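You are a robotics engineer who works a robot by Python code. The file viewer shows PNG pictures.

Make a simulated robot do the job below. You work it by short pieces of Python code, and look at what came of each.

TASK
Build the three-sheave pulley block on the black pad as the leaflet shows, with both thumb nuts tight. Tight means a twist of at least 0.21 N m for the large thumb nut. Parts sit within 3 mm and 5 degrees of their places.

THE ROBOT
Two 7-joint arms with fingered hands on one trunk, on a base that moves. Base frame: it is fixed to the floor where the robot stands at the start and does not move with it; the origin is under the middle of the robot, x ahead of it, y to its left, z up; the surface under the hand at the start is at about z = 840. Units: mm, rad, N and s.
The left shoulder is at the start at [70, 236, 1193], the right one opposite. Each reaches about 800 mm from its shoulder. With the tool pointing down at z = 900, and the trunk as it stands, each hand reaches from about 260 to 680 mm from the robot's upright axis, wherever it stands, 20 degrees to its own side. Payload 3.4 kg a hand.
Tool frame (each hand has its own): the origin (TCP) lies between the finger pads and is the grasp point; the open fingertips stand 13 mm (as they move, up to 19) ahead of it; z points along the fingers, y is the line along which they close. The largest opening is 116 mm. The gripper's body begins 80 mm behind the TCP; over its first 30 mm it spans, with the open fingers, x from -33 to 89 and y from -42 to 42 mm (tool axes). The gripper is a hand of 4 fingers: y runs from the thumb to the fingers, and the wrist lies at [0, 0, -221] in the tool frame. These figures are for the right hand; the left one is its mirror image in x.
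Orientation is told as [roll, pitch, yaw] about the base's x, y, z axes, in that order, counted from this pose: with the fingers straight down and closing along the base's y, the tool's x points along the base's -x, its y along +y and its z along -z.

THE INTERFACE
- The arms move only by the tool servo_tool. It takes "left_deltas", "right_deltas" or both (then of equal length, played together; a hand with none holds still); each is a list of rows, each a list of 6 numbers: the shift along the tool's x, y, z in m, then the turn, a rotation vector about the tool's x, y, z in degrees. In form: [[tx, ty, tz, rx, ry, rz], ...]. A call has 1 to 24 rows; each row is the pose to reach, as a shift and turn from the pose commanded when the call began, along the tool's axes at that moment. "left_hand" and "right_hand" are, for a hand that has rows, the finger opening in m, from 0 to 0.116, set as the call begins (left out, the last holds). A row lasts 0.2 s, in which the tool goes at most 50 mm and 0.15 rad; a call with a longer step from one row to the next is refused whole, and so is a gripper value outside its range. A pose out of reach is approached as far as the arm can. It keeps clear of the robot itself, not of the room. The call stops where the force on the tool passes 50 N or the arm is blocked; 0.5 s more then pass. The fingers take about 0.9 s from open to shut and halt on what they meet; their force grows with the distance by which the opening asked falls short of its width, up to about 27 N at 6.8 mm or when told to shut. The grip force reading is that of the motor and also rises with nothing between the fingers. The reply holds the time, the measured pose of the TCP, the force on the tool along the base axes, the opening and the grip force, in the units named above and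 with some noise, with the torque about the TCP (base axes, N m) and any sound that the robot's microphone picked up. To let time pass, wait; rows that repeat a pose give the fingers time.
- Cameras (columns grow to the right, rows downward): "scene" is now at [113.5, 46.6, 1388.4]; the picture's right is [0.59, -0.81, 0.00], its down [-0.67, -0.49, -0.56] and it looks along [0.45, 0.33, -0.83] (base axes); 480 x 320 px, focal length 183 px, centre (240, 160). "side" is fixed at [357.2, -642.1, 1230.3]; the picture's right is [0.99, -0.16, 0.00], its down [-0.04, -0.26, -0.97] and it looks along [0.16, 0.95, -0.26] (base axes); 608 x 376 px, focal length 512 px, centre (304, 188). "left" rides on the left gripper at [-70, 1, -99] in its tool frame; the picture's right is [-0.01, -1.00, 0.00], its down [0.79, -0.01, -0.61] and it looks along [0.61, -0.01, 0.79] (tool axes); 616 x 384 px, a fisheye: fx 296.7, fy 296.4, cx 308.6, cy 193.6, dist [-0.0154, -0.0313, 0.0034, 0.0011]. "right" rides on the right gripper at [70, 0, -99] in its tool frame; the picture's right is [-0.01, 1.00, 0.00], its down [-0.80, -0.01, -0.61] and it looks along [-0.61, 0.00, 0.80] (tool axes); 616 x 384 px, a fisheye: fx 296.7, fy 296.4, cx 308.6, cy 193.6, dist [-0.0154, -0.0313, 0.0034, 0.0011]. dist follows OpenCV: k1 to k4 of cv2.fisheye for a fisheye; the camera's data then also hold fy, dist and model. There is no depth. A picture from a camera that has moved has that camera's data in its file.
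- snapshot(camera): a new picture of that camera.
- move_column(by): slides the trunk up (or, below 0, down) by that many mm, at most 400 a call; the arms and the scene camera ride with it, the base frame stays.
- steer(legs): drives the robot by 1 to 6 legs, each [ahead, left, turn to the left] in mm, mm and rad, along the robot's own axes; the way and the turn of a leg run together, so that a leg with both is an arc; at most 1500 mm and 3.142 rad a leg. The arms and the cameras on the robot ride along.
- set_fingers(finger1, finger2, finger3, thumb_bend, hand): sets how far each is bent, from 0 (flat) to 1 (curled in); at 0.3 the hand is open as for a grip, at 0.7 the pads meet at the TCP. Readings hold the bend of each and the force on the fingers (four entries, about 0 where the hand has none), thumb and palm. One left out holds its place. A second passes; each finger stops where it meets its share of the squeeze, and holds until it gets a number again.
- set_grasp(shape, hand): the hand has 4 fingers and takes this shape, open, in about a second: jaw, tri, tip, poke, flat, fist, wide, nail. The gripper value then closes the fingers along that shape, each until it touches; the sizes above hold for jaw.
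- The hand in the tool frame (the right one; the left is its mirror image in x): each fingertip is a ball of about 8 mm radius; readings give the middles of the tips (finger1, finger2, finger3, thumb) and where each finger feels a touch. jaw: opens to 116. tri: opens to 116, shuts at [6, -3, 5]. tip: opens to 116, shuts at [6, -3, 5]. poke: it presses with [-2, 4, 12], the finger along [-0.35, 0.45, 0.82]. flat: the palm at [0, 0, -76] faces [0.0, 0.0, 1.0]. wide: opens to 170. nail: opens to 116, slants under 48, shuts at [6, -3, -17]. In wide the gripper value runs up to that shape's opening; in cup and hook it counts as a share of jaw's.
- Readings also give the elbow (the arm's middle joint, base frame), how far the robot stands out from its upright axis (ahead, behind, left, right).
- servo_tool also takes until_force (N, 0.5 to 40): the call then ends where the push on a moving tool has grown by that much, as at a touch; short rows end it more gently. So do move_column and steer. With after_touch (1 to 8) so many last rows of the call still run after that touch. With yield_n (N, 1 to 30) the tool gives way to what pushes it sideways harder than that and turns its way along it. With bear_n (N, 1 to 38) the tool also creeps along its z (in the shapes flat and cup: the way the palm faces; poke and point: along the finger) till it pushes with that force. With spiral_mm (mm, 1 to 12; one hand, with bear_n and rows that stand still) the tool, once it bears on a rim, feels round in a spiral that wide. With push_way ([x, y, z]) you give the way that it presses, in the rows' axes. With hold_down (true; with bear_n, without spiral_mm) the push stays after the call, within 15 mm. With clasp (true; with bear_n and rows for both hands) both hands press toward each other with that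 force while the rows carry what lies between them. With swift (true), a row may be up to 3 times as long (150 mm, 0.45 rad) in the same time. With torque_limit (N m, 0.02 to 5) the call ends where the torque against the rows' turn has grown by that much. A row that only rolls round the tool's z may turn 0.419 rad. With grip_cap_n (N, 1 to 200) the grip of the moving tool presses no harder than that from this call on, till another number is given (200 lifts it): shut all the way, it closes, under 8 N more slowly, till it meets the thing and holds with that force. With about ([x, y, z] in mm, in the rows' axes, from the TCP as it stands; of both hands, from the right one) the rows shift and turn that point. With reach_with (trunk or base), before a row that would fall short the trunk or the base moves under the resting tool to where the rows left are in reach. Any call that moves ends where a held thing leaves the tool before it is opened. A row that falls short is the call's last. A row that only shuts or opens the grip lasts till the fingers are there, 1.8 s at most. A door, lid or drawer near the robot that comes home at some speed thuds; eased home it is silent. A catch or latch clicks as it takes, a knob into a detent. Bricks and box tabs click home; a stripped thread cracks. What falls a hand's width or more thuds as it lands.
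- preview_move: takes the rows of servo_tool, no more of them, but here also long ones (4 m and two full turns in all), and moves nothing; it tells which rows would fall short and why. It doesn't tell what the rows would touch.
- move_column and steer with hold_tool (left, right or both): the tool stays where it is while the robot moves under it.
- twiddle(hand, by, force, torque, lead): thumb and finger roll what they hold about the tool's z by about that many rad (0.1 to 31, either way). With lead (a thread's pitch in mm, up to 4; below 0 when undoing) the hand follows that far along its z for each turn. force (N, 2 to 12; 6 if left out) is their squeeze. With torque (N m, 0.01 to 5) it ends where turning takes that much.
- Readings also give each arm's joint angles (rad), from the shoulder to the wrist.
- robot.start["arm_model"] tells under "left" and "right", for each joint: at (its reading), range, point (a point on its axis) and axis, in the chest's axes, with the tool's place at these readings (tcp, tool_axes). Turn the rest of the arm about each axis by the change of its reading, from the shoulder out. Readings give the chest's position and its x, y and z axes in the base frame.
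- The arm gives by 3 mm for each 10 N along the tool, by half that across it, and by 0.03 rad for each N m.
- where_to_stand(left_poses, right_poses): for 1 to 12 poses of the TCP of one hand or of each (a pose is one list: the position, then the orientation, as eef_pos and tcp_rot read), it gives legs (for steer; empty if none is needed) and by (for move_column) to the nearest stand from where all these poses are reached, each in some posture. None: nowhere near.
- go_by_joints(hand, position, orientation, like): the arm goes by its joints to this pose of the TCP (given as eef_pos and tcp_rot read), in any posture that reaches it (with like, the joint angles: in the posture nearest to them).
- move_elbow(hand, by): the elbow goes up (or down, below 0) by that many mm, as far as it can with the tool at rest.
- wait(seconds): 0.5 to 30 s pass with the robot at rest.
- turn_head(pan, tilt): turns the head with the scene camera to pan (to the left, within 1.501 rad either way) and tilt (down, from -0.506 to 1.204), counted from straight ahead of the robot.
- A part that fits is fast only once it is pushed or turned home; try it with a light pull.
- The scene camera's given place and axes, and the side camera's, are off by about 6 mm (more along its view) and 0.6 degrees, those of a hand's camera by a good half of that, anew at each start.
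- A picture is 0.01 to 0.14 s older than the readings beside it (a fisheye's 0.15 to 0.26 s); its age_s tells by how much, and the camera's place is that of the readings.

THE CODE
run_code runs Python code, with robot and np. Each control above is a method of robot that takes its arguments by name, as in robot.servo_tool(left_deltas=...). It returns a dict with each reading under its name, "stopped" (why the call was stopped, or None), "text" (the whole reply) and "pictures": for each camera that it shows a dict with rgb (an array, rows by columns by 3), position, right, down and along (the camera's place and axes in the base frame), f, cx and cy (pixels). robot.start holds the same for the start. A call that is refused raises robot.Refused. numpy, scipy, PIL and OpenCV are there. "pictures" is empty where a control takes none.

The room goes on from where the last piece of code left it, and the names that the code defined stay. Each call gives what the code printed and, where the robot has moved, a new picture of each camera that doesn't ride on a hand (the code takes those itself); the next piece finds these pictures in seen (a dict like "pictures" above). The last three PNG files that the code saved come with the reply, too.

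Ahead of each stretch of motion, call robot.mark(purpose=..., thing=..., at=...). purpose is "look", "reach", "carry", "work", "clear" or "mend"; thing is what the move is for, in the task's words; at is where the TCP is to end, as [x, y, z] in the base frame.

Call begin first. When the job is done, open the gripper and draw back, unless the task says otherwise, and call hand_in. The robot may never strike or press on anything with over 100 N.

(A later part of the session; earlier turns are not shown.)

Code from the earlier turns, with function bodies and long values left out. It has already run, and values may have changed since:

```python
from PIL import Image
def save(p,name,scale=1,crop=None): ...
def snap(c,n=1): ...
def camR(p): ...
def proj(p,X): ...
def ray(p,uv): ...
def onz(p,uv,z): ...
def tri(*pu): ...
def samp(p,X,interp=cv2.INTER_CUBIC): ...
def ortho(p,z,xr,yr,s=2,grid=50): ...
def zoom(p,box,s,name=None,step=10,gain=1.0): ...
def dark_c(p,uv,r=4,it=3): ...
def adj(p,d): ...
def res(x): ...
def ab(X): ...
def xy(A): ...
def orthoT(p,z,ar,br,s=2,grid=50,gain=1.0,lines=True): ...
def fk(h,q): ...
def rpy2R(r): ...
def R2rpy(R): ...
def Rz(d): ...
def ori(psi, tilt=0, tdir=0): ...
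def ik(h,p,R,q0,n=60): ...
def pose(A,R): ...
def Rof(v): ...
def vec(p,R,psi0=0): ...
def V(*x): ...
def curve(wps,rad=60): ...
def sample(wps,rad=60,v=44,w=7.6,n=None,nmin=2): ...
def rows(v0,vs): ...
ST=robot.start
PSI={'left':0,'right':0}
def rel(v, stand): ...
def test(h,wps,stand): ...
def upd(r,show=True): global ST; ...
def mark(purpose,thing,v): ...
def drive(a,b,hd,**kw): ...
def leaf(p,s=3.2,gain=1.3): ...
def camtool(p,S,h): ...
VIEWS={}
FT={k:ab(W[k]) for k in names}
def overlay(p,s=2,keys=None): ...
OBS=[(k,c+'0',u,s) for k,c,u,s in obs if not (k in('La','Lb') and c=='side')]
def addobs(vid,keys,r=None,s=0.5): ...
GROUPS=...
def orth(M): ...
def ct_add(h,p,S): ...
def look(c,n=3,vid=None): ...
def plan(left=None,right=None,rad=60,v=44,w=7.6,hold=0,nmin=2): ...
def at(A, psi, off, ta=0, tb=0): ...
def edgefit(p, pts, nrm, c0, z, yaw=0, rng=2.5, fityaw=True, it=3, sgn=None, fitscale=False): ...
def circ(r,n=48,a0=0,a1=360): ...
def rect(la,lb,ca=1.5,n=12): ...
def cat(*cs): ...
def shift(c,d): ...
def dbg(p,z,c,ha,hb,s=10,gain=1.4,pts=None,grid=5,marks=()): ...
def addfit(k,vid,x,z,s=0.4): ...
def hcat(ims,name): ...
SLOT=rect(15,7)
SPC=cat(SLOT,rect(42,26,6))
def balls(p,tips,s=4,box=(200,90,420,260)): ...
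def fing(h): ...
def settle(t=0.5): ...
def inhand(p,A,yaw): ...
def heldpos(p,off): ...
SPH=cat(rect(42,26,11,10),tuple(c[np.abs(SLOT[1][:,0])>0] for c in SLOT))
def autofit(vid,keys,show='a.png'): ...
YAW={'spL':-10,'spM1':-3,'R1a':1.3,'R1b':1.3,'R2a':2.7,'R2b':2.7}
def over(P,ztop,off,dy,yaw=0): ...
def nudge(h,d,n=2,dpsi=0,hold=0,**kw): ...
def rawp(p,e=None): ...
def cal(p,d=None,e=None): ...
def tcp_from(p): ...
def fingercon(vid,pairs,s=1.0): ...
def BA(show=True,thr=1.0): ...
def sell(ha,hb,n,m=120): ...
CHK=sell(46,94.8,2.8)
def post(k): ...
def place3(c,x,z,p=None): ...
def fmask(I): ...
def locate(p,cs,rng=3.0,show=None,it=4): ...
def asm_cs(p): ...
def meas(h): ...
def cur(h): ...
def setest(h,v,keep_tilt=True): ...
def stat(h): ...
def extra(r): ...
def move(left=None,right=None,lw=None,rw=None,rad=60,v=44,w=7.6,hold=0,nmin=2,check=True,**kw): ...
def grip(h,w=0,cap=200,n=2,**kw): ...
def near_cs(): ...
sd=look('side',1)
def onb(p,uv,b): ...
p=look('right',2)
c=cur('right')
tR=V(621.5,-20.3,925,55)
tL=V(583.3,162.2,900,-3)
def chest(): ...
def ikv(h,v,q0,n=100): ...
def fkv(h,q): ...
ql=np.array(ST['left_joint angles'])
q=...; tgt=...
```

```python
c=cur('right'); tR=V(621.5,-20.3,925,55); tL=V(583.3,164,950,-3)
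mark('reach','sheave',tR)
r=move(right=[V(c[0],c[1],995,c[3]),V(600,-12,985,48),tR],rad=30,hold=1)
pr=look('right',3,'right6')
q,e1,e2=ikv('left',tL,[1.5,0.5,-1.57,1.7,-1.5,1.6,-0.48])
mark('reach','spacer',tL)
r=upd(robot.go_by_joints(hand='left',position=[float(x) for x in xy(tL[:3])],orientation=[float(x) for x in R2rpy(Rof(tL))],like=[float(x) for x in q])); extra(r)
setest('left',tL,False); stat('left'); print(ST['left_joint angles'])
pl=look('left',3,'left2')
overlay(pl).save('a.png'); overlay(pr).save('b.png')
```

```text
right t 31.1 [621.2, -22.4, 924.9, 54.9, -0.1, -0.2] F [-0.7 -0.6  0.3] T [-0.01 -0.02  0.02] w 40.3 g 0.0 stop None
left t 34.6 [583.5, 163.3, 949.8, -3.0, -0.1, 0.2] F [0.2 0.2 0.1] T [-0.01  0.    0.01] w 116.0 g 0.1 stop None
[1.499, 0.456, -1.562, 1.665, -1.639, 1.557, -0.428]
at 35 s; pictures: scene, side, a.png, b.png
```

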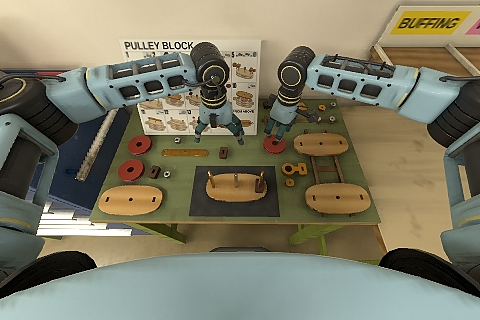

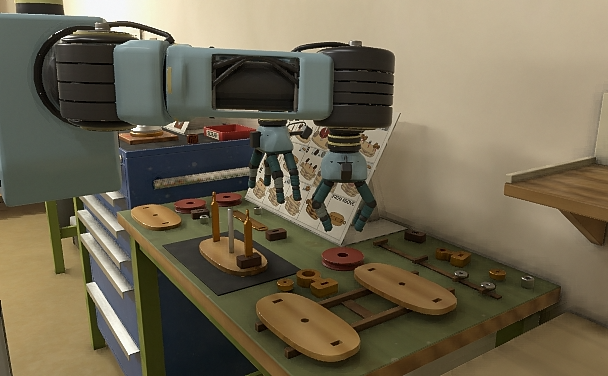

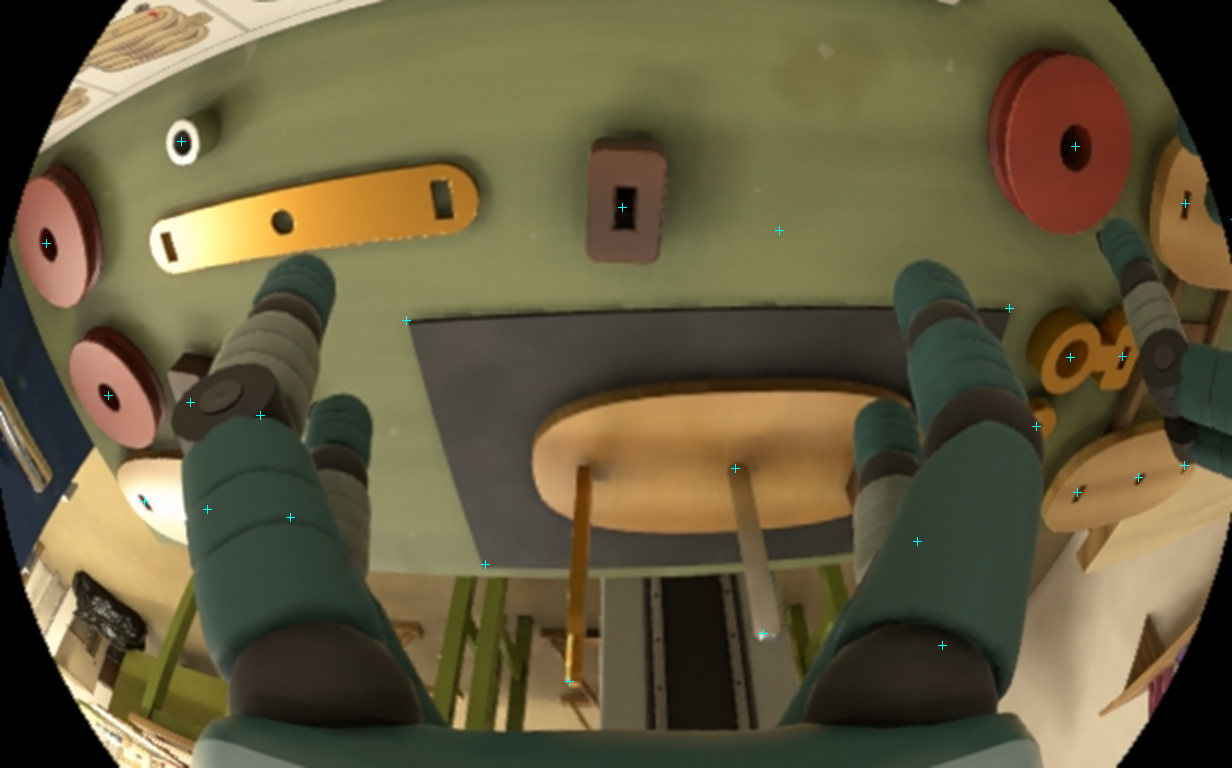

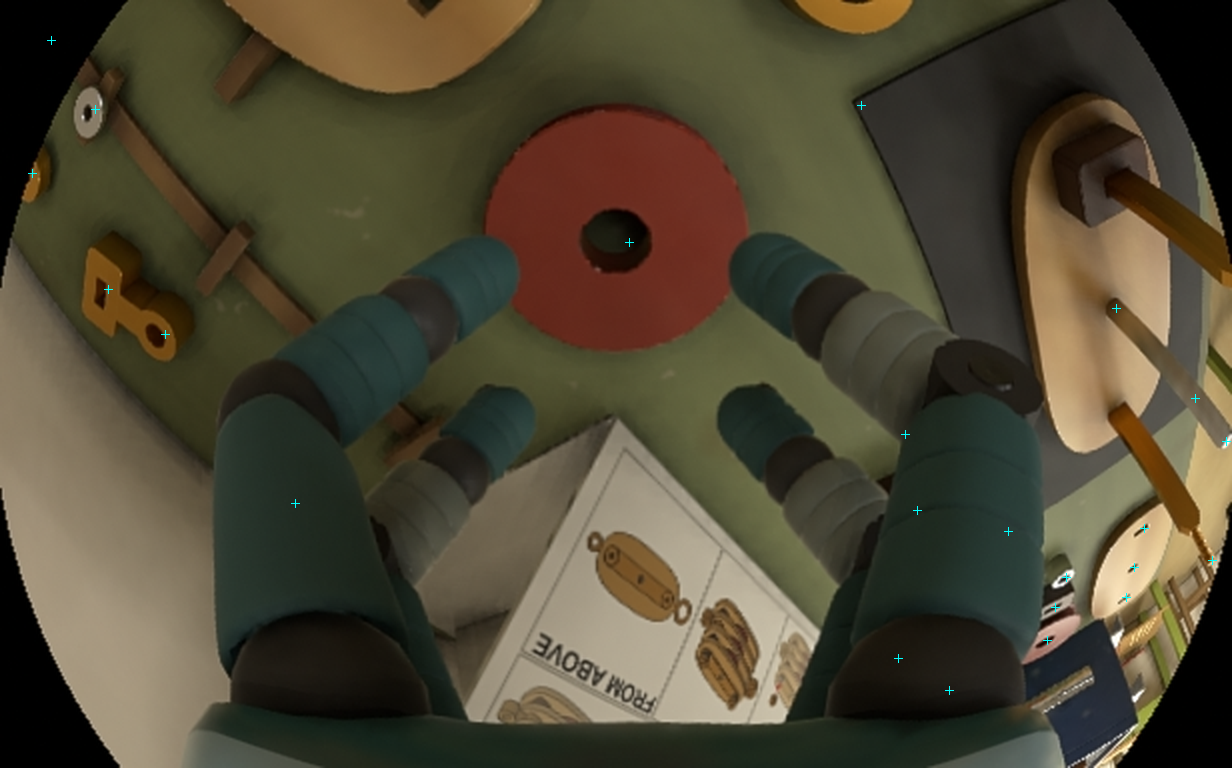

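```python
FT.update(sta=np.array([588.,369.5,846.5]),stc=np.array([588.,298.7,846.5]),stb=np.array([588.,228,846.5])); GROUPS.append(['sta','stc','stb'])
def autofit(vid,keys,show='a.png',rng=3):
    p=VIEWS[vid]; ims=[]
    for k in keys:
        z=FT[k][2]; r=10.7 if k.startswith('sh') else 5.5 if (k.startswith('bu') or k.endswith('c') or k=='eyeSr') else 3 if k.startswith(('nut','w')) else 12 if k=='eyeLr' else None
        if r: x=edgefit(p,*circ(r),FT[k],z,fityaw=False,rng=rng,it=4); x=edgefit(p,*circ(r),x,z,fityaw=False,fitscale=True,rng=1.5,it=2)
        else: x=edgefit(p,*SLOT,FT[k],z,YAW.get(k,0),fityaw=False,rng=rng,it=4)
        print(vid,k,np.round(x[:2]-FT[k][:2],1),np.round(edgefit.dbg[1:],2)); ims.append(dbg(p,z,x,16,16,4,grid=0))
        addfit(k,vid,x,z,0.4)
    return ims
YAW['eyeSs']=13
i1=autofit('left2',['spM1','buL2','shL1','shL2','shR','eyeLr','sta','stc','stb'])
i2=autofit('right6',['shR','w1','eyeSs','eyeSr'],rng=5)+autofit('right2',['sta','stc','stb'])+autofit('left1',['sta','stc','stb'])
hcat(i1,'t1.png'); hcat(i2,'t2.png')
a,b=Image.open('t1.png'),Image.open('t2.png'); im=Image.new('RGB',(1300,260)); im.paste(a,(0,0)); im.paste(b,(0,130)); im.save('a.png')
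hcat([zoom(pl,b,7,gain=1.1) for b in [(270,315,305,355),(365,300,400,340),(190,145,225,185),(485,135,520,175),(225,265,260,305)]],'b.png')
balls(pl,[[19,66,5],[-19,66,5],[-19,-66,5],[19,-66,5]],4,(110,110,500,240)).save('c.png')
```

```text
left2 spM1 [-0.4 -1. ] [0.1 0. ]
left2 buL2 [-1.  -0.3] [ 0.09 -0.07]
left2 shL1 [-1.5 -0.2] [ 0.15 -0.47]
left2 shL2 [-1.1 -0.6] [ 0.16 -0.45]
left2 shR [-0.4 -1.2] [ 0.1  -0.43]
left2 eyeLr [-1.3 -2.3] [ 0.12 -0.16]
left2 sta [-1.  -0.7] [0.11 0.  ]
left2 stc [-1.3 -0.6] [ 0.09 -0.02]
left2 stb [-1.5 -0.5] [0.09 0.  ]
right6 shR [ 3.2 -2.5] [ 0.1  -0.08]
right6 w1 [-2.7 -1. ] [0.16 0.93]
right6 eyeSs [1.6 2.1] [0.78 0.  ]
right6 eyeSr [-1.9 -1.2] [ 0.34 -0.46]
right2 sta [-0.7 -1.2] [0.11 0.  ]
right2 stc [-1.1 -1. ] [ 0.09 -0.01]
right2 stb [-1.5 -0.8] [0.1 0. ]
left1 sta [-0.3  0.7] [0.1 0. ]
left1 stc [-0.5  0.5] [ 0.13 -0.17]
left1 stb [-0.8  0.8] [0.22 0.  ]
at 35 s; pictures: a.png, b.png, c.png
```

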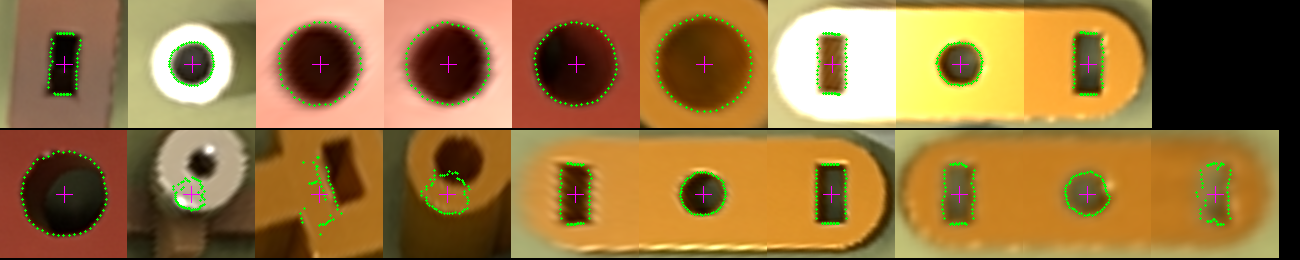

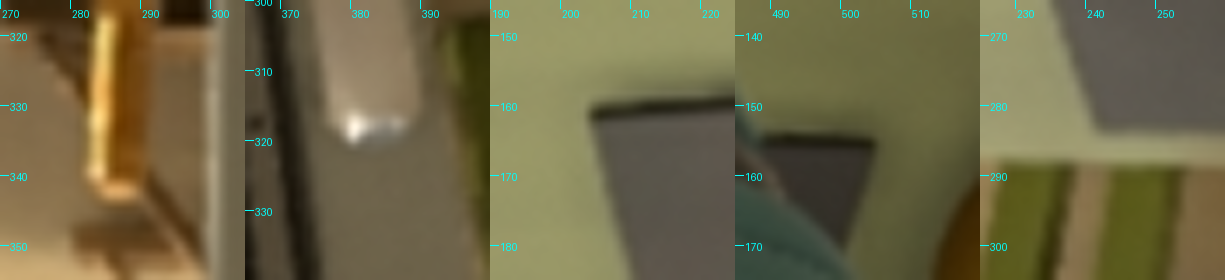

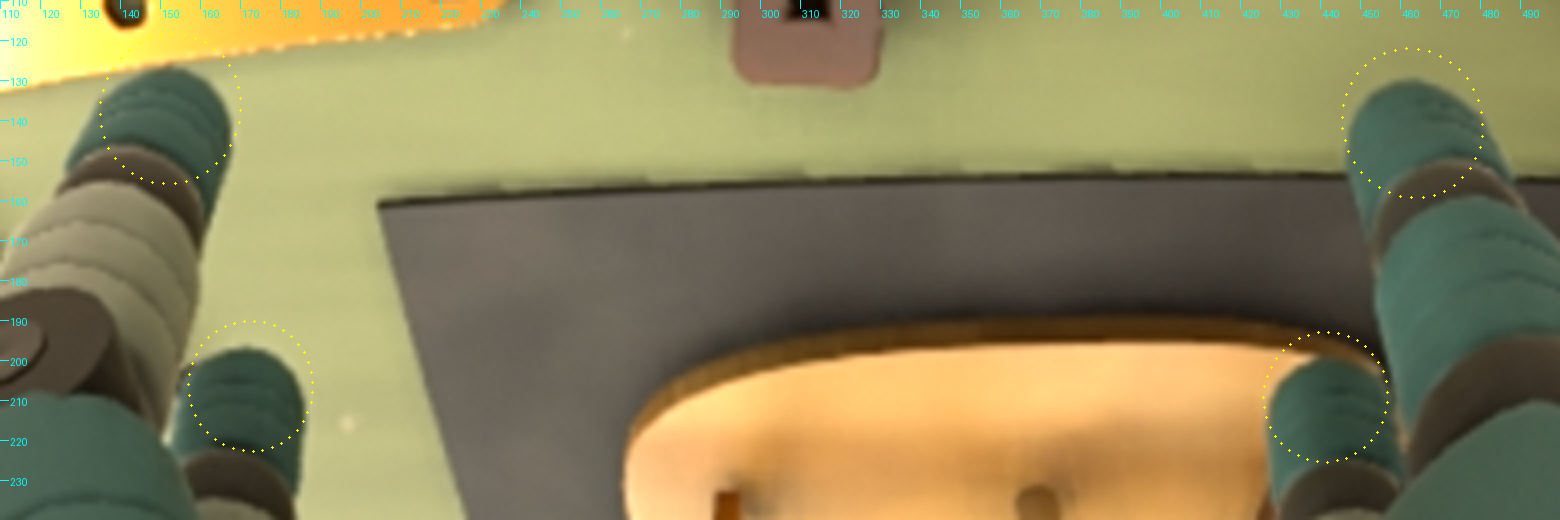

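```python
OBS[:]=[o for o in OBS if not (o[1]=='right6' and o[0] in('w1','eyeSs','eyeSr')) and not (o[0]=='eyeSr' and o[1]=='right1') and o[0]!='spM2']
q=cal(pl); P,R=tcp_from(pl)
fingercon('left2',[(t,proj(q,P+R@np.array(t))+d) for t,d in [((-19,66,5),(-1,8)),((-19,-66,5),(0,8)),((19,66,5),(-1.3,6.7)),((19,-66,5),(0.3,6.3))]],1.5)
for k,u in dict(tipL=(286.8,342.2),tipC=(383.5,319.5),padBL=(204.3,162.5),padBR=(505,156.3),padFL=(241.3,284)).items(): OBS.append((k,'left2',np.array(u),0.5))
OBS.append(('padBR','right6',np.array([427,51.]),0.6))
for k,d in dict(w1=(5,-3.6),eyeSs=(7,-2.5),eyeSr=(6,-3.5)).items():
    z=FT[k][2]; c0=FT[k][:2]+d
    x=edgefit(pr,*(SLOT if k=='eyeSs' else circ(3 if k=='w1' else 6)),c0,z,13,fityaw=False,rng=2.5,it=4); print(k,x,edgefit.dbg[1]); addfit(k,'right6',x,z,0.5)
del FT['spM2']; GROUPS[3]=['spL','spM1','spF']
BA()
for k in FT: print(k,np.round(FT[k],1),end='; ')
print(); print(vec(*tcp_from(pl)),cur('left'),vec(*tcp_from(pr),55),cur('right'))
z=FT['spM1'][2]; x=edgefit(pl,*SPC,FT['spM1'],z,-3,rng=2); print(x); dbg(pl,z,x,28,22).save('a.png')
```

```text
w1 [ 744.1  -203.79   13.  ] 0.33469532675966207
eyeSs [ 809.1  -151.73   13.  ] 0.22618384098471195
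eyeSr [ 798.87 -114.76   13.  ] 0.10634589856236204
left [ 0.86 -2.25  2.15  0.24  0.01 -0.11] [0.45 0.42 0.56 0.12 0.09 0.08]
right [-0.04 -0.61  4.37 -0.09 -0.48 -0.09] [0.32 0.35 0.72 0.09 0.08 0.08]
scene [ 0.79 -1.74 -5.56  0.52  0.16  0.51] [1.93 2.04 1.18 0.18 0.15 0.11]
side [-2.01 -3.47  3.85 -0.19 -0.05  0.06] [1.85 1.83 2.   0.11 0.12 0.1 ]
  right2 [ 0.15  0.18  0.02  0.01 -0.   -0.03]
  right4 [ 1.07 -1.27  0.36 -0.02 -0.02  0.02]
  right5 [ 0.23 -0.77 -0.39 -0.11  0.04 -0.  ]
  left2 [ 0.32  0.34 -0.44  0.01 -0.04 -0.01]
  right6 [-1.22  0.7  -0.85  0.02  0.05  0.  ]
rms 0.4936202459043422 [('shL2', 'side0', [0.4, 1.1]), ('tipR', 'left0', [-1.0, 0.6]), ('padBR', 'right2', [-0.7, -1.0])]
R1a [ 419.4 -119.2  861.6]; R1c [ 421.1 -190.1  861.6]; R1b [ 422.7 -261.   861.6]; R2a [ 614.9 -112.1  861.7]; R2c [ 618.4 -183.1  861.6]; R2b [ 621.9 -254.   861.6]; La [415.2 507.  849.4]; Lc [415.3 436.  849.4]; Lb [414.8 364.8 849.4]; shR [623.3 -21.  855.6]; shL1 [514.7 463.3 855.6]; shL2 [616.3 463.  855.7]; spL [508.8 385.4 856.5]; spM1 [585.8 161.4 856.5]; buL1 [499.1 340.  855.9]; buL2 [636.8 331.4 855.9]; buF [ 819.3 -278.6  855.9]; nutN [472.6 -55.8 853.7]; nutF [ 803.9 -230.8  853.7]; eyeLs [ 520.3 -102.6  856.8]; eyeLr [519.9 -56.4 856.8]; eyeSs [ 806.2 -149.   856.8]; eyeSr [ 796.5 -112.5  856.8]; w1 [ 742.5 -201.1  855.3]; w2 [ 742.2 -256.1  855.3]; spF [824.8 -12.5 856.5]; tipL [457.7 184.5 957.8]; tipR [456.9  43.2 957.8]; tipC [457.6 113.9 941.7]; baseC [457.6 113.5 853.2]; padFL [368.9 252.9 842.6]; padFR [369.3 -16.7 842.6]; padBL [537.1 252.6 842.7]; padBR [537.4 -15.5 842.6]; tabBR [ 870.1 -310.4  839.5]; sta [590.  369.4 843.5]; stc [589.6 298.5 843.5]; stb [589.3 227.7 843.5]; 
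[583.68 164.26 948.71  -3.1   -0.03   0.2 ] [583.3 164.  950.   -3.    0.    0. ] [619.75 -21.64 924.35  54.89  -0.24  -0.13] [621.42 -20.81 924.96  55.     0.     0.  ]
[585.9  161.31  -5.06]
at 35 s; pictures: a.png
```

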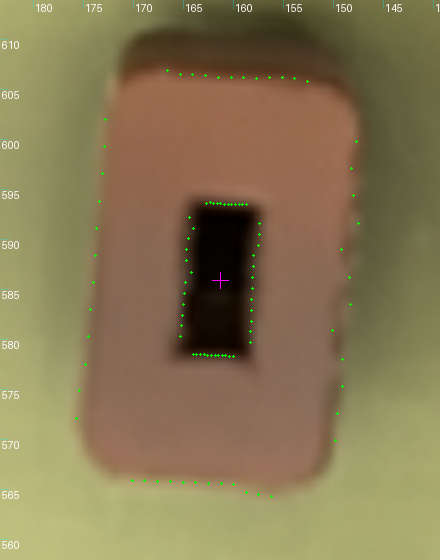

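```python
TOP=852.5; ZT=957.8; ZA=941.7
xs=[edgefit(VIEWS[v],*CHK,[457.5,113.6],TOP,-0.4) for v in ('right4','right5')]; print(xs)
ASM=np.r_[np.mean(xs,0)[:2],-0.35]; print(ASM,post('L'),post('R'))
setest('left',vec(*tcp_from(pl))); setest('right',vec(*tcp_from(pr),55))
g=V(585.9,161.3,855.8,-5)
mark('reach','spacer',g)
r=move(left=[g+V(0,0,35),g],lw=38,v=22,rad=20)
r=grip('left',20,n=3)
p=look('left',2); z=FT['spM1'][2]
x=edgefit(p,*SPH,g,z,-5,rng=2.5,it=5); print(x,edgefit.dbg[1]); dbg(p,z,x,30,30).save('b.png')
off,dy=inhand(p,[x[0],x[1],z],x[2]); print(off,dy)
```

```text
[array([457.39, 113.78,  -0.4 ]), array([457.57, 113.68,  -0.25])]
[457.48 113.73  -0.35] [457.91 184.63] [457.05  42.83]
left t 36.3 [585.7, 161.6, 858.7, -4.9, -0.2, 0.0] F [-0.2 -0.2  0.8] T [0.01 0.   0.01] w 38.4 g 0.0 stop None
left t 38.2 [585.8, 161.6, 858.9, -4.9, -0.1, 0.0] F [0.1 0.1 0.1] T [-0.04 -0.    0.03] w 21.1 g 5.8 stop None
  jaw tips [[-19.3, 16.5, 3.9], [18.9, 14.8, 3.0], [18.8, -15.5, 3.8], [-17.5, -17.6, 4.2]] bend [0.64, 0.66, 0.66, 0.63] ff [4.9, 3.9, 2.8, 0.1, 5.3, 0.0] [('left_touch', [[-17.6, 12.3, 2.9], [15.6, 14.0, 4.6], [15.5, -8.8, 4.2], [-17.7, -14.1, 3.5]])]
[588.38 163.    -8.2 ] 0.41836158380820226
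[-2.52  1.46  2.12] -3.2325502569761415
at 38 s; pictures: scene, side, b.png
```

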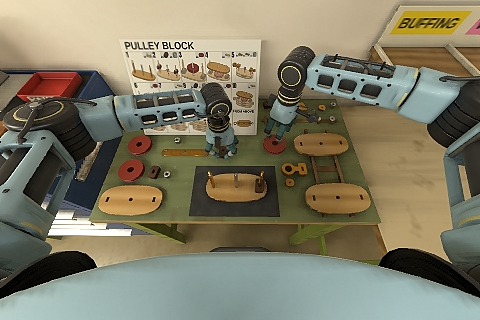

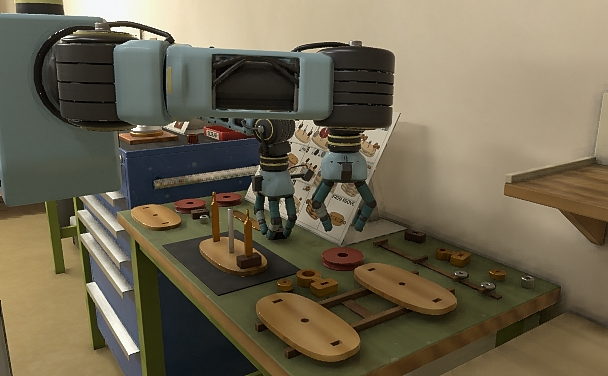

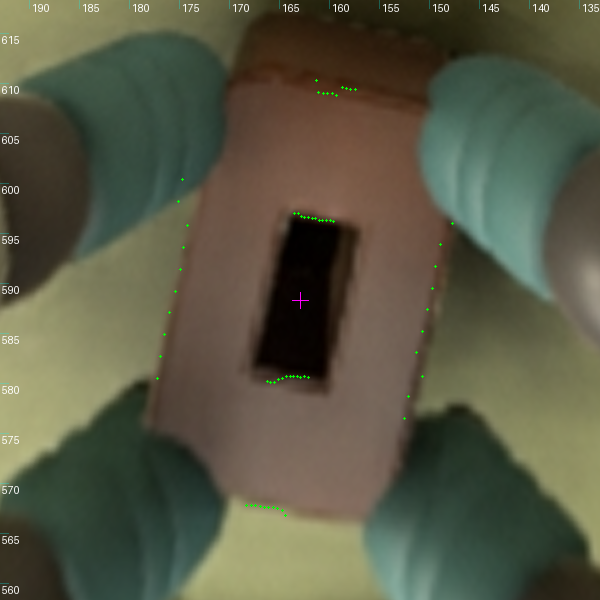

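```python
GONE=set()
YAW.update(R1a=1.3,R1b=1.3,R2a=2.8,R2b=2.8,La=0.15,Lb=0.15,spL=-10,eyeSs=14)
def scene_cs(p,skip=()):
    cs=[]; c=ab(cal(p)['position'])
    for k,X in FT.items():
        if k in GONE or k in skip or k.startswith(('tip','pad','base','tab','spF','w')): continue
        d=np.linalg.norm(X-c)
        if d>330 or (c[2]-X[2])/d<0.42: continue
        r=10.4 if k.startswith('sh') else 5.5 if (k.startswith('bu') or k.endswith('c')) else 6 if k=='eyeSr' else 3.1 if k.startswith('nut') else 11.9 if k=='eyeLr' else None
        cs.append(place3(circ(r,16) if r else rect(15.2,7.3,1.5,4),np.r_[X[:2],YAW.get(k,0)],X[2]))
        if k.startswith('sh'): cs.append(place3(circ(RSH,40),X[:2],X[2]-0.3,p))
    pc=np.mean([FT[k] for k in ('padFL','padFR','padBL','padBR')],0)
    cs.append(place3(rect(168.2,268.8,5,25),np.r_[pc[:2],0.08],pc[2],p))
    return cs
x=edgefit(pr,*circ(40),FT['shR'],FT['shR'][2],fityaw=False,fitscale=True); RSH=40+edgefit.dbg[2]; print(x,RSH)
print(locate(p,asm_cs(p)+scene_cs(p,['spM1']),rng=4,show='a.png'))
x=edgefit(p,*SPH,g,z,-8,rng=2.5,it=5); print(x,edgefit.dbg[1]); dbg(p,z,x,30,30).save('b.png')
off,dy=inhand(p,[x[0],x[1],z],x[2]); print(off,dy)
print(ST['left_eef_pos'],ST['trunk travel left (down, up)'])
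```

```text
[623.13 -21.3    0.  ] 39.863145833264205
  locate: e [-1.43  0.46 -0.67 -0.06 -0.06 -0.03] inliers 112 / 153
[584.42 162.16 857.89  -5.    -0.06  -0.06]
[587.71 162.89 -10.73] 0.40722046399018547
[-3.22  1.02  1.38] -5.729987584934101
[464.0, 392.3, 859.2] [-704.0, 236.0]
at 38 s; pictures: a.png, b.png
```

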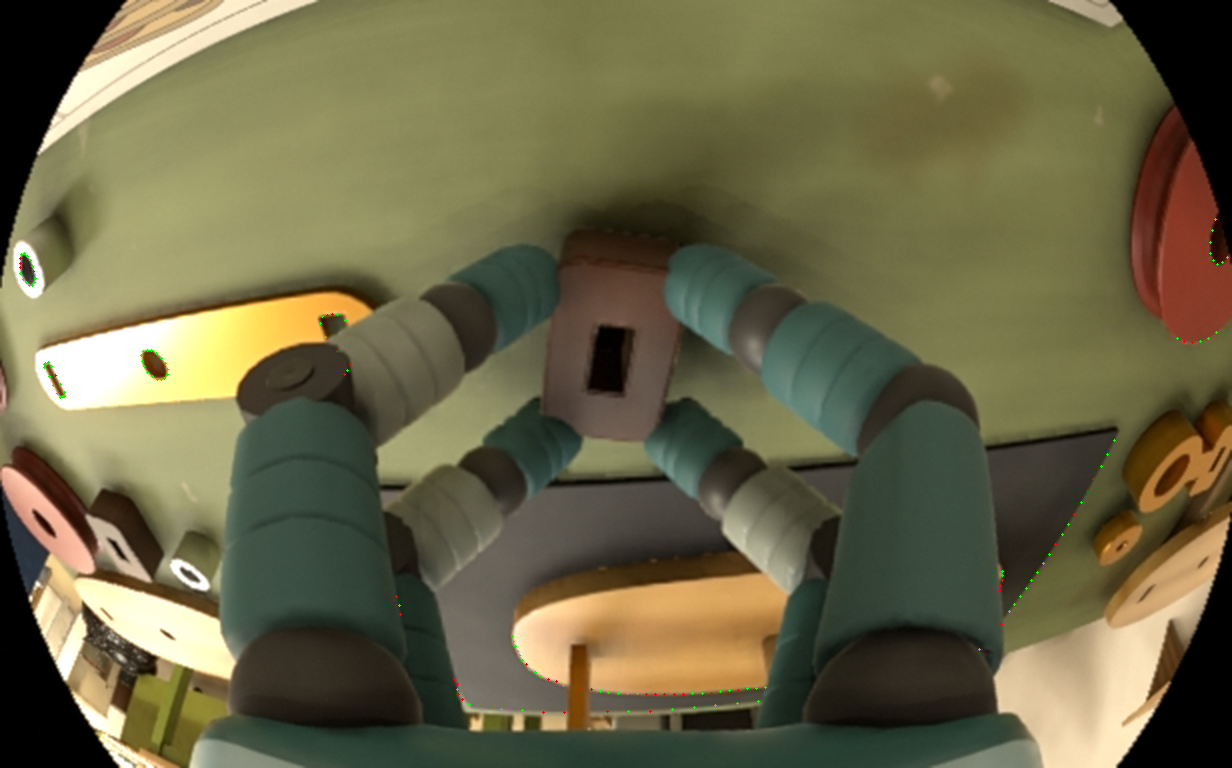

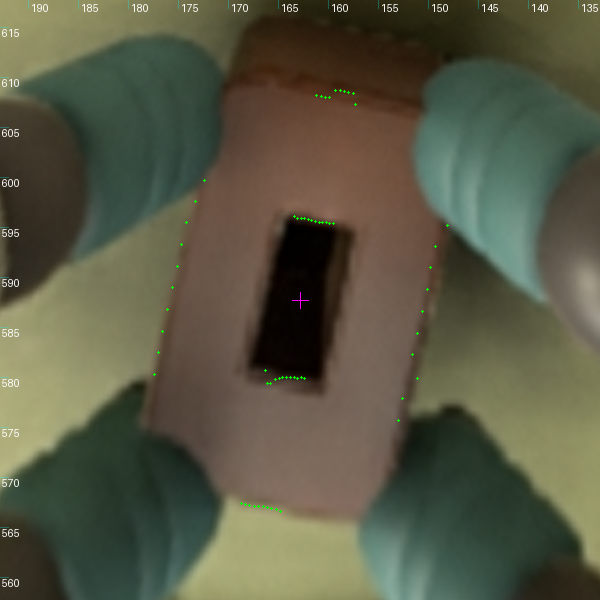

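```python
setest('left',vec(*tcp_from(p)))
mark('mend','spacer',V(569,165,855))
r=grip('left',38,n=3)
p=look('left',2); v=locate(p,asm_cs(p)+scene_cs(p,['spM1']),rng=4); print(v); setest('left',v)
x=edgefit(p,*SPC,x,z,x[2],rng=2.5,it=5); print(x,edgefit.dbg[1]); dbg(p,z,x,30,30).save('b.png')
```

```text
left t 39.6 [585.8, 161.6, 859.0, -4.9, -0.1, 0.0] F [ 0. -0.  0.] T [-0.    0.01  0.01] w 39.1 g 0.0 stop None
  jaw tips [[-19.7, 27.3, 4.0], [19.6, 26.2, 4.0], [19.0, -27.1, 3.6], [-18.6, -26.6, 3.8]] bend [0.57, 0.58, 0.57, 0.56] ff [0.0, 0.0, 0.0, 0.0, 0.0, 0.0] []
  locate: e [-1.4   0.3  -0.64 -0.05 -0.08 -0.02] inliers 104 / 149
[584.48 162.   858.01  -4.99  -0.04  -0.05]
[589.38 162.49 -16.99] 0.2061662928160568
at 40 s; pictures: scene, side, b.png
```

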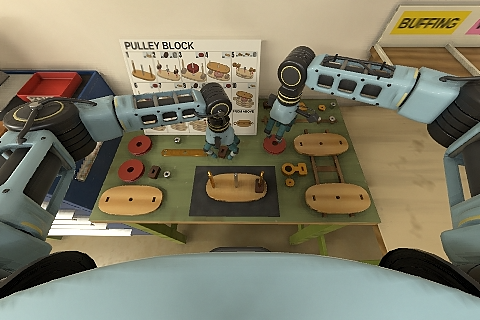

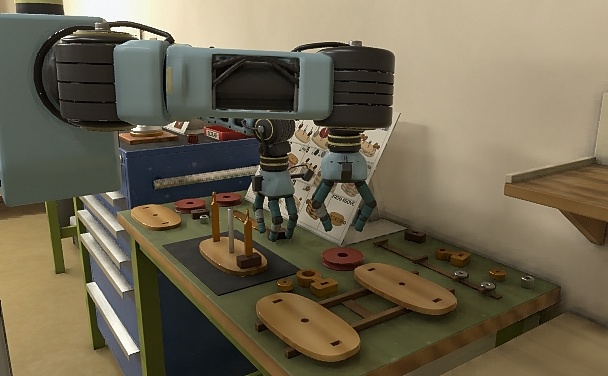

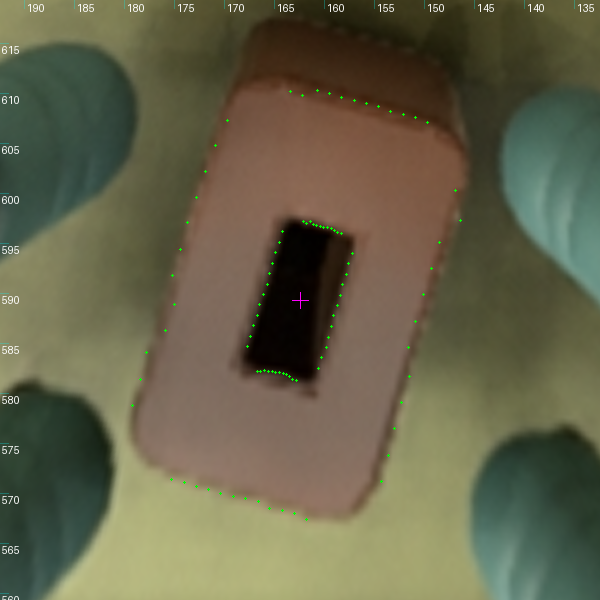

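```python
g=at([x[0],x[1],851.3],x[2],[-19,0,4]); print(g)
r=move(left=[g],v=8,w=5)
r=grip('left',0,cap=12,n=3)
settle(); fing('left')
p=look('left',2); v=locate(p,asm_cs(p)+scene_cs(p,['spM1']),rng=4,show='a.png'); print(v); setest('left',v)
SPP=cat(rect(42,26,8,10),tuple(c[np.abs(SLOT[1][:,0])>0] for c in SLOT)); k=~((np.abs(SPP[0][:,0])<9)&(np.abs(SPP[0][:,1])>10)); SPP=(SPP[0][k],SPP[1][k])
x=edgefit(p,*SPP,x,z,x[2],rng=2.5,it=5); print(x,edgefit.dbg[1]); dbg(p,z,x,30,30).save('b.png')
off,dy=inhand(p,[x[0],x[1],z],x[2]); print(off,dy)
```

```text
[571.21 168.04 855.3  -16.99   0.     0.  ]
left t 41.0 [572.9, 165.8, 854.3, -17.1, -0.2, 0.1] F [-0.5  0.2  0.2] T [-0.02  0.03  0.02] w 39.2 g 0.2 stop None
left t 42.8 [572.9, 165.7, 854.4, -17.1, -0.2, 0.1] F [-0.  -0.2  0. ] T [0.05 0.01 0.  ] w 19.4 g 0.1 stop None
  jaw tips [[-19.1, 19.2, 3.8], [19.5, 11.2, 3.1], [19.2, -6.2, 3.0], [-18.3, -19.9, 4.3]] bend [0.62, 0.68, 0.71, 0.61] ff [2.4, 0.0, 0.1, 0.0, 2.4, 0.0] [('left_touch', [[-19.3, 13.4, 4.0], None, None, [-19.2, -13.0, 4.6]])]
  jaw tips [[-18.9, 20.9, 4.9], [19.1, 8.3, 4.9], [19.5, -4.8, 4.9], [-19.0, -21.5, 3.7]] bend [0.61, 0.69, 0.71, 0.61] ff [0.0, 0.0, 0.0, 0.0, 0.1, 0.0] []
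  locate: e [-0.89  0.45 -1.12 -0.07 -0.07  0.02] inliers 81 / 136
[572.03 166.06 853.93 -17.11  -0.12   0.04]
[588.92 161.3  -16.42] 0.11517494906333747
[-17.54   0.42  -2.62] 0.6896257200619651
at 43 s; pictures: scene, side, a.png, b.png
```

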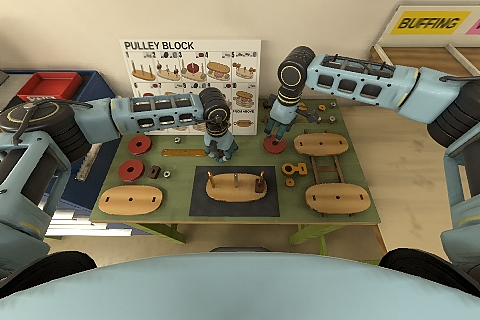

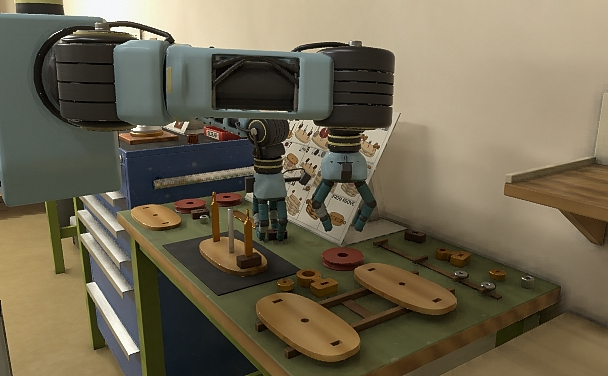

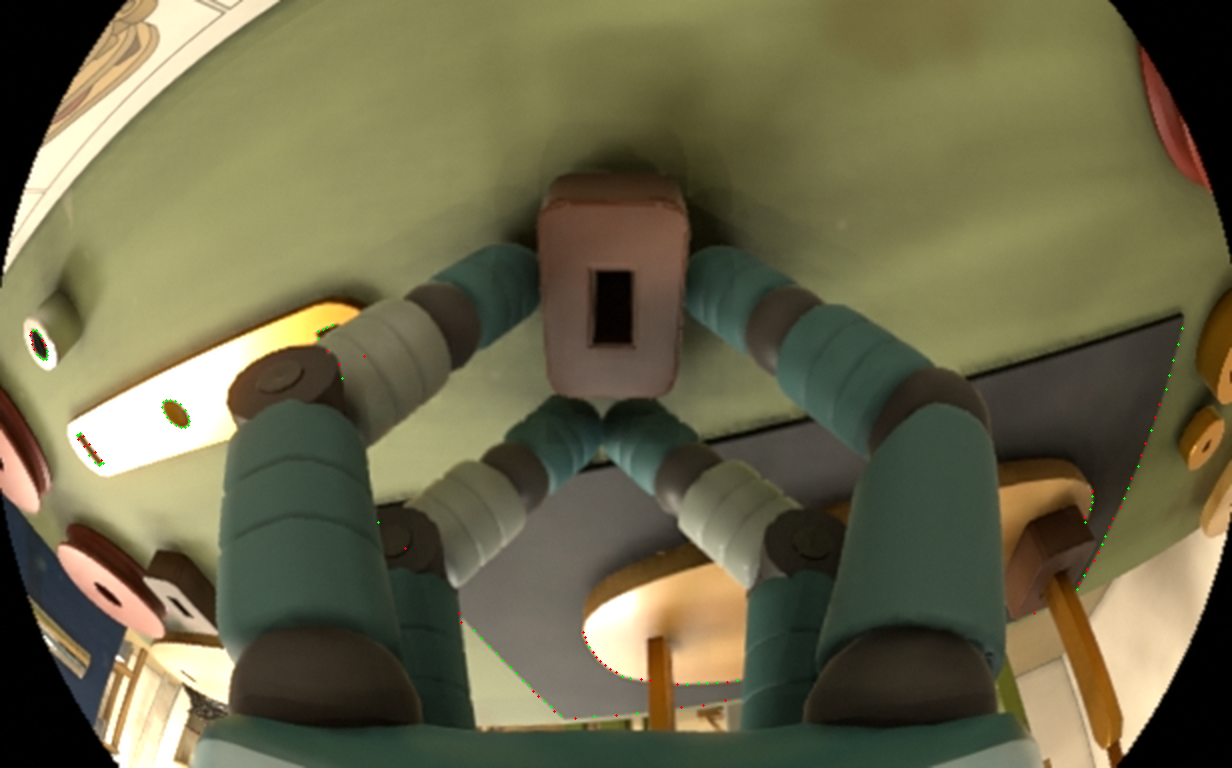

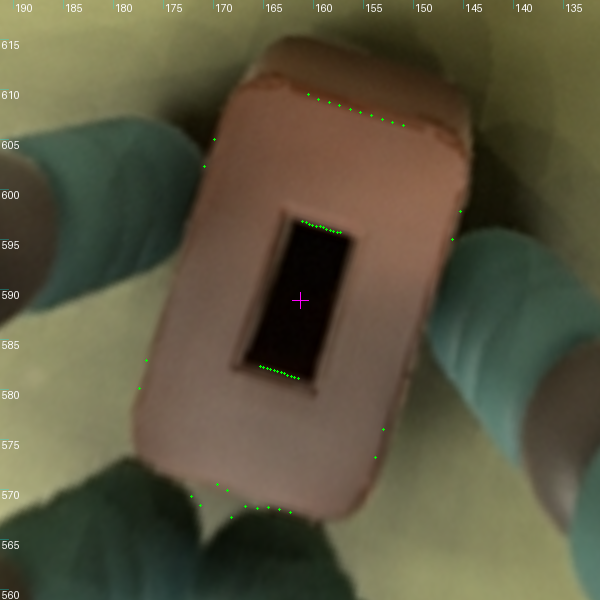

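```python
r=upd(robot.set_fingers(finger1=0.72,thumb_bend=0.72,hand='left')); stat('left'); fing('left'); extra(r)
settle(); stat('left'); fing('left')
p=look('left',2); v=locate(p,asm_cs(p)+scene_cs(p,['spM1']),rng=4,show='a.png'); print(v)
x=edgefit(p,*SPP,x,z,x[2],rng=2.5,it=5); print(x,edgefit.dbg[1]); dbg(p,z,x,30,30).save('b.png')
off,dy=inhand(p,[x[0],x[1],z],x[2]); print(off,dy)
```

```text
left t 44.3 [573.2, 165.3, 857.1, -17.1, -0.0, -0.2] F [-0.5 -0.7  2.8] T [-0.14 -0.04 -0.05] w 23.3 g 5.1 stop None
  fingers tips [[-18.8, 20.5, 7.1], [18.6, 6.8, 4.1], [20.0, -5.3, 4.0], [-19.8, -17.0, 8.1]] bend [0.6, 0.7, 0.72, 0.68] ff [3.5, 0.0, 0.0, 0.0, 7.4, 0.1] [('left_touch', [[-19.0, 14.4, 6.1], None, None, [-18.5, -15.1, 13.0]])]
left t 44.8 [573.3, 165.4, 857.0, -17.1, -0.0, -0.2] F [-1.  -1.3  5.8] T [-0.15 -0.09 -0.03] w 23.4 g 5.6 stop None
  fingers tips [[-18.8, 20.5, 7.1], [18.6, 6.8, 4.1], [20.0, -5.3, 4.0], [-17.9, -16.8, 8.4]] bend [0.61, 0.7, 0.72, 0.68] ff [3.8, 0.0, 0.2, 0.0, 7.9, 0.0] [('left_touch', [[-19.0, 15.4, 6.3], None, None, [-18.5, -14.2, 11.6]])]
  locate: e [-1.48 -0.32 -0.56 -0.04 -0.03 -0.  ] inliers 98 / 139
[571.99 165.24 856.18 -17.1    0.04  -0.34]
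[589.14 162.   -16.75] 0.16326491178976488
[-17.35   1.95  -0.3 ] 0.35032851963142164
at 45 s; pictures: scene, side, a.png, b.png
```

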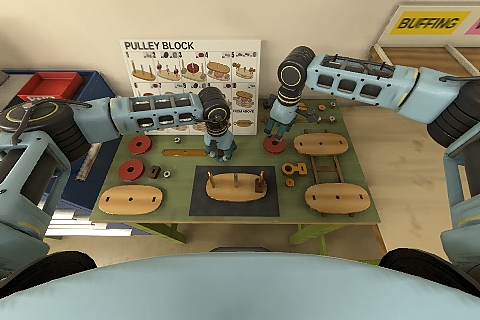

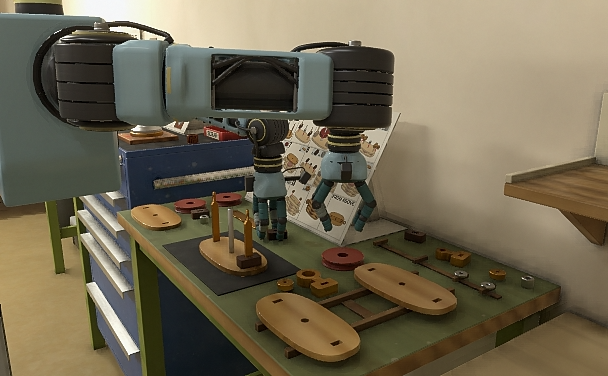

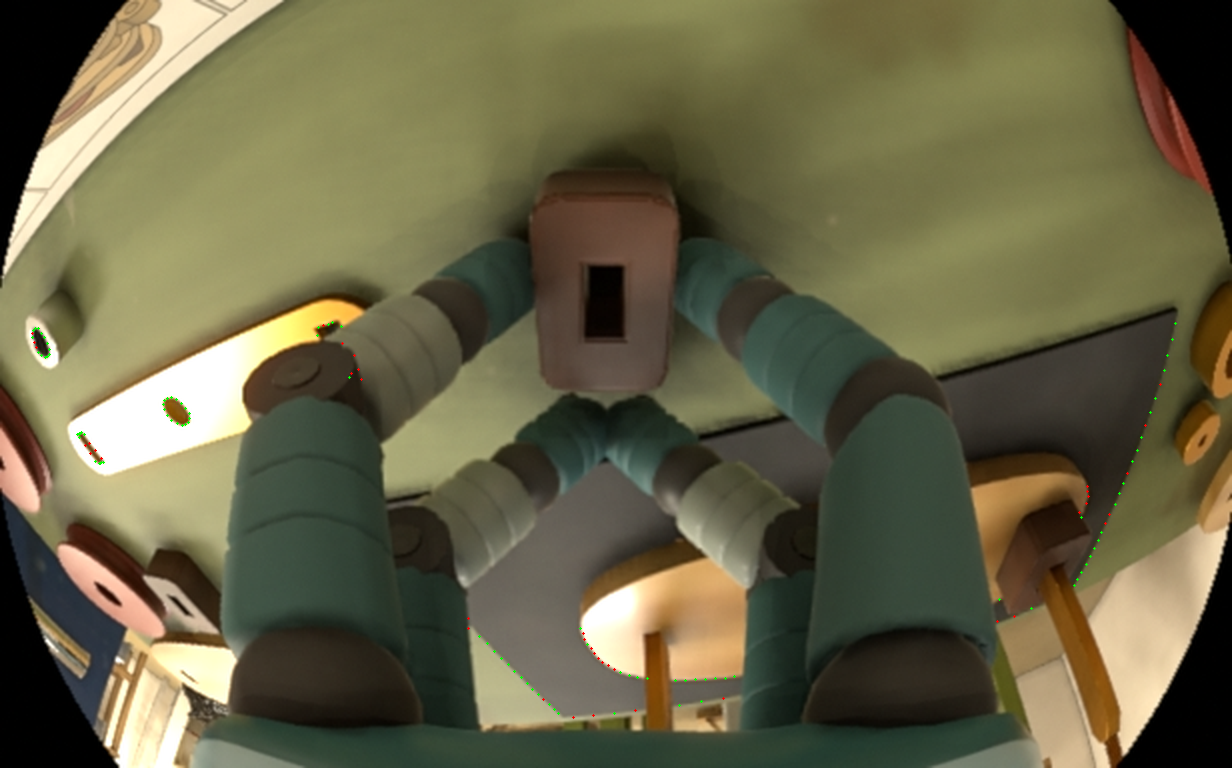

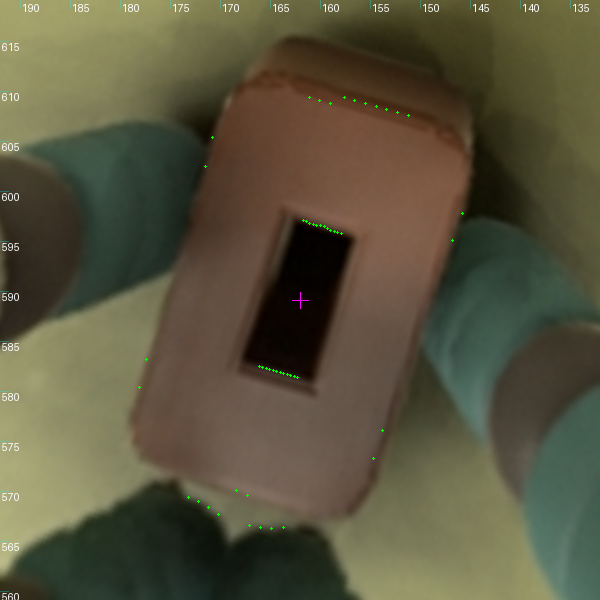

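```python
r=grip('left',0,cap=200,n=3)
settle(); stat('left'); fing('left')
p=look('left',2); v=locate(p,asm_cs(p)+scene_cs(p,['spM1']),rng=4,show='a.png'); print(v)
x=edgefit(p,*SPP,x,z,x[2],rng=2.5,it=5); print(x,edgefit.dbg[1]); dbg(p,z,x,30,30).save('b.png')
off,dy=inhand(p,[x[0],x[1],z],x[2]); print(off,dy)
```

```text
left t 45.7 [573.4, 165.3, 855.4, -17.1, -0.0, 0.1] F [-0.2 -1.4  3.4] T [ 0.02 -0.05 -0.06] w 3.8 g 26.6 stop None
  jaw tips [[-19.3, 21.7, 6.6], [17.3, 5.6, 4.1], [18.4, -3.2, 4.5], [-18.9, -13.0, 6.7]] bend [0.6, 0.71, 0.72, 0.68] ff [30.5, 0.1, 0.1, 0.1, 31.6, 0.0] [('left_touch', [[-18.9, 16.6, 5.2], None, None, [-19.6, -8.9, 5.9]])]
left t 46.2 [573.4, 165.3, 855.3, -17.1, 0.0, 0.1] F [-0.4 -0.9  3.1] T [ 0.02 -0.07 -0.04] w 3.9 g 27.1 stop None
  jaw tips [[-19.3, 21.7, 6.6], [17.3, 5.6, 4.1], [18.4, -3.2, 4.5], [-18.9, -13.0, 6.7]] bend [0.6, 0.71, 0.72, 0.68] ff [30.8, 0.0, 0.0, 0.0, 31.9, 0.0] [('left_touch', [[-18.4, 17.8, 6.1], None, None, [-19.5, -9.0, 6.0]])]
  locate: e [-1.06  0.87  0.28 -0.05 -0.03 -0.  ] inliers 87 / 139
[572.18 165.74 854.8  -17.16   0.07   0.03]
[589.75 164.72 -17.18] 0.17944539499710316
[-17.09   4.21  -1.69] -0.020684507531111507
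at 46 s; pictures: scene, side, a.png, b.png
```

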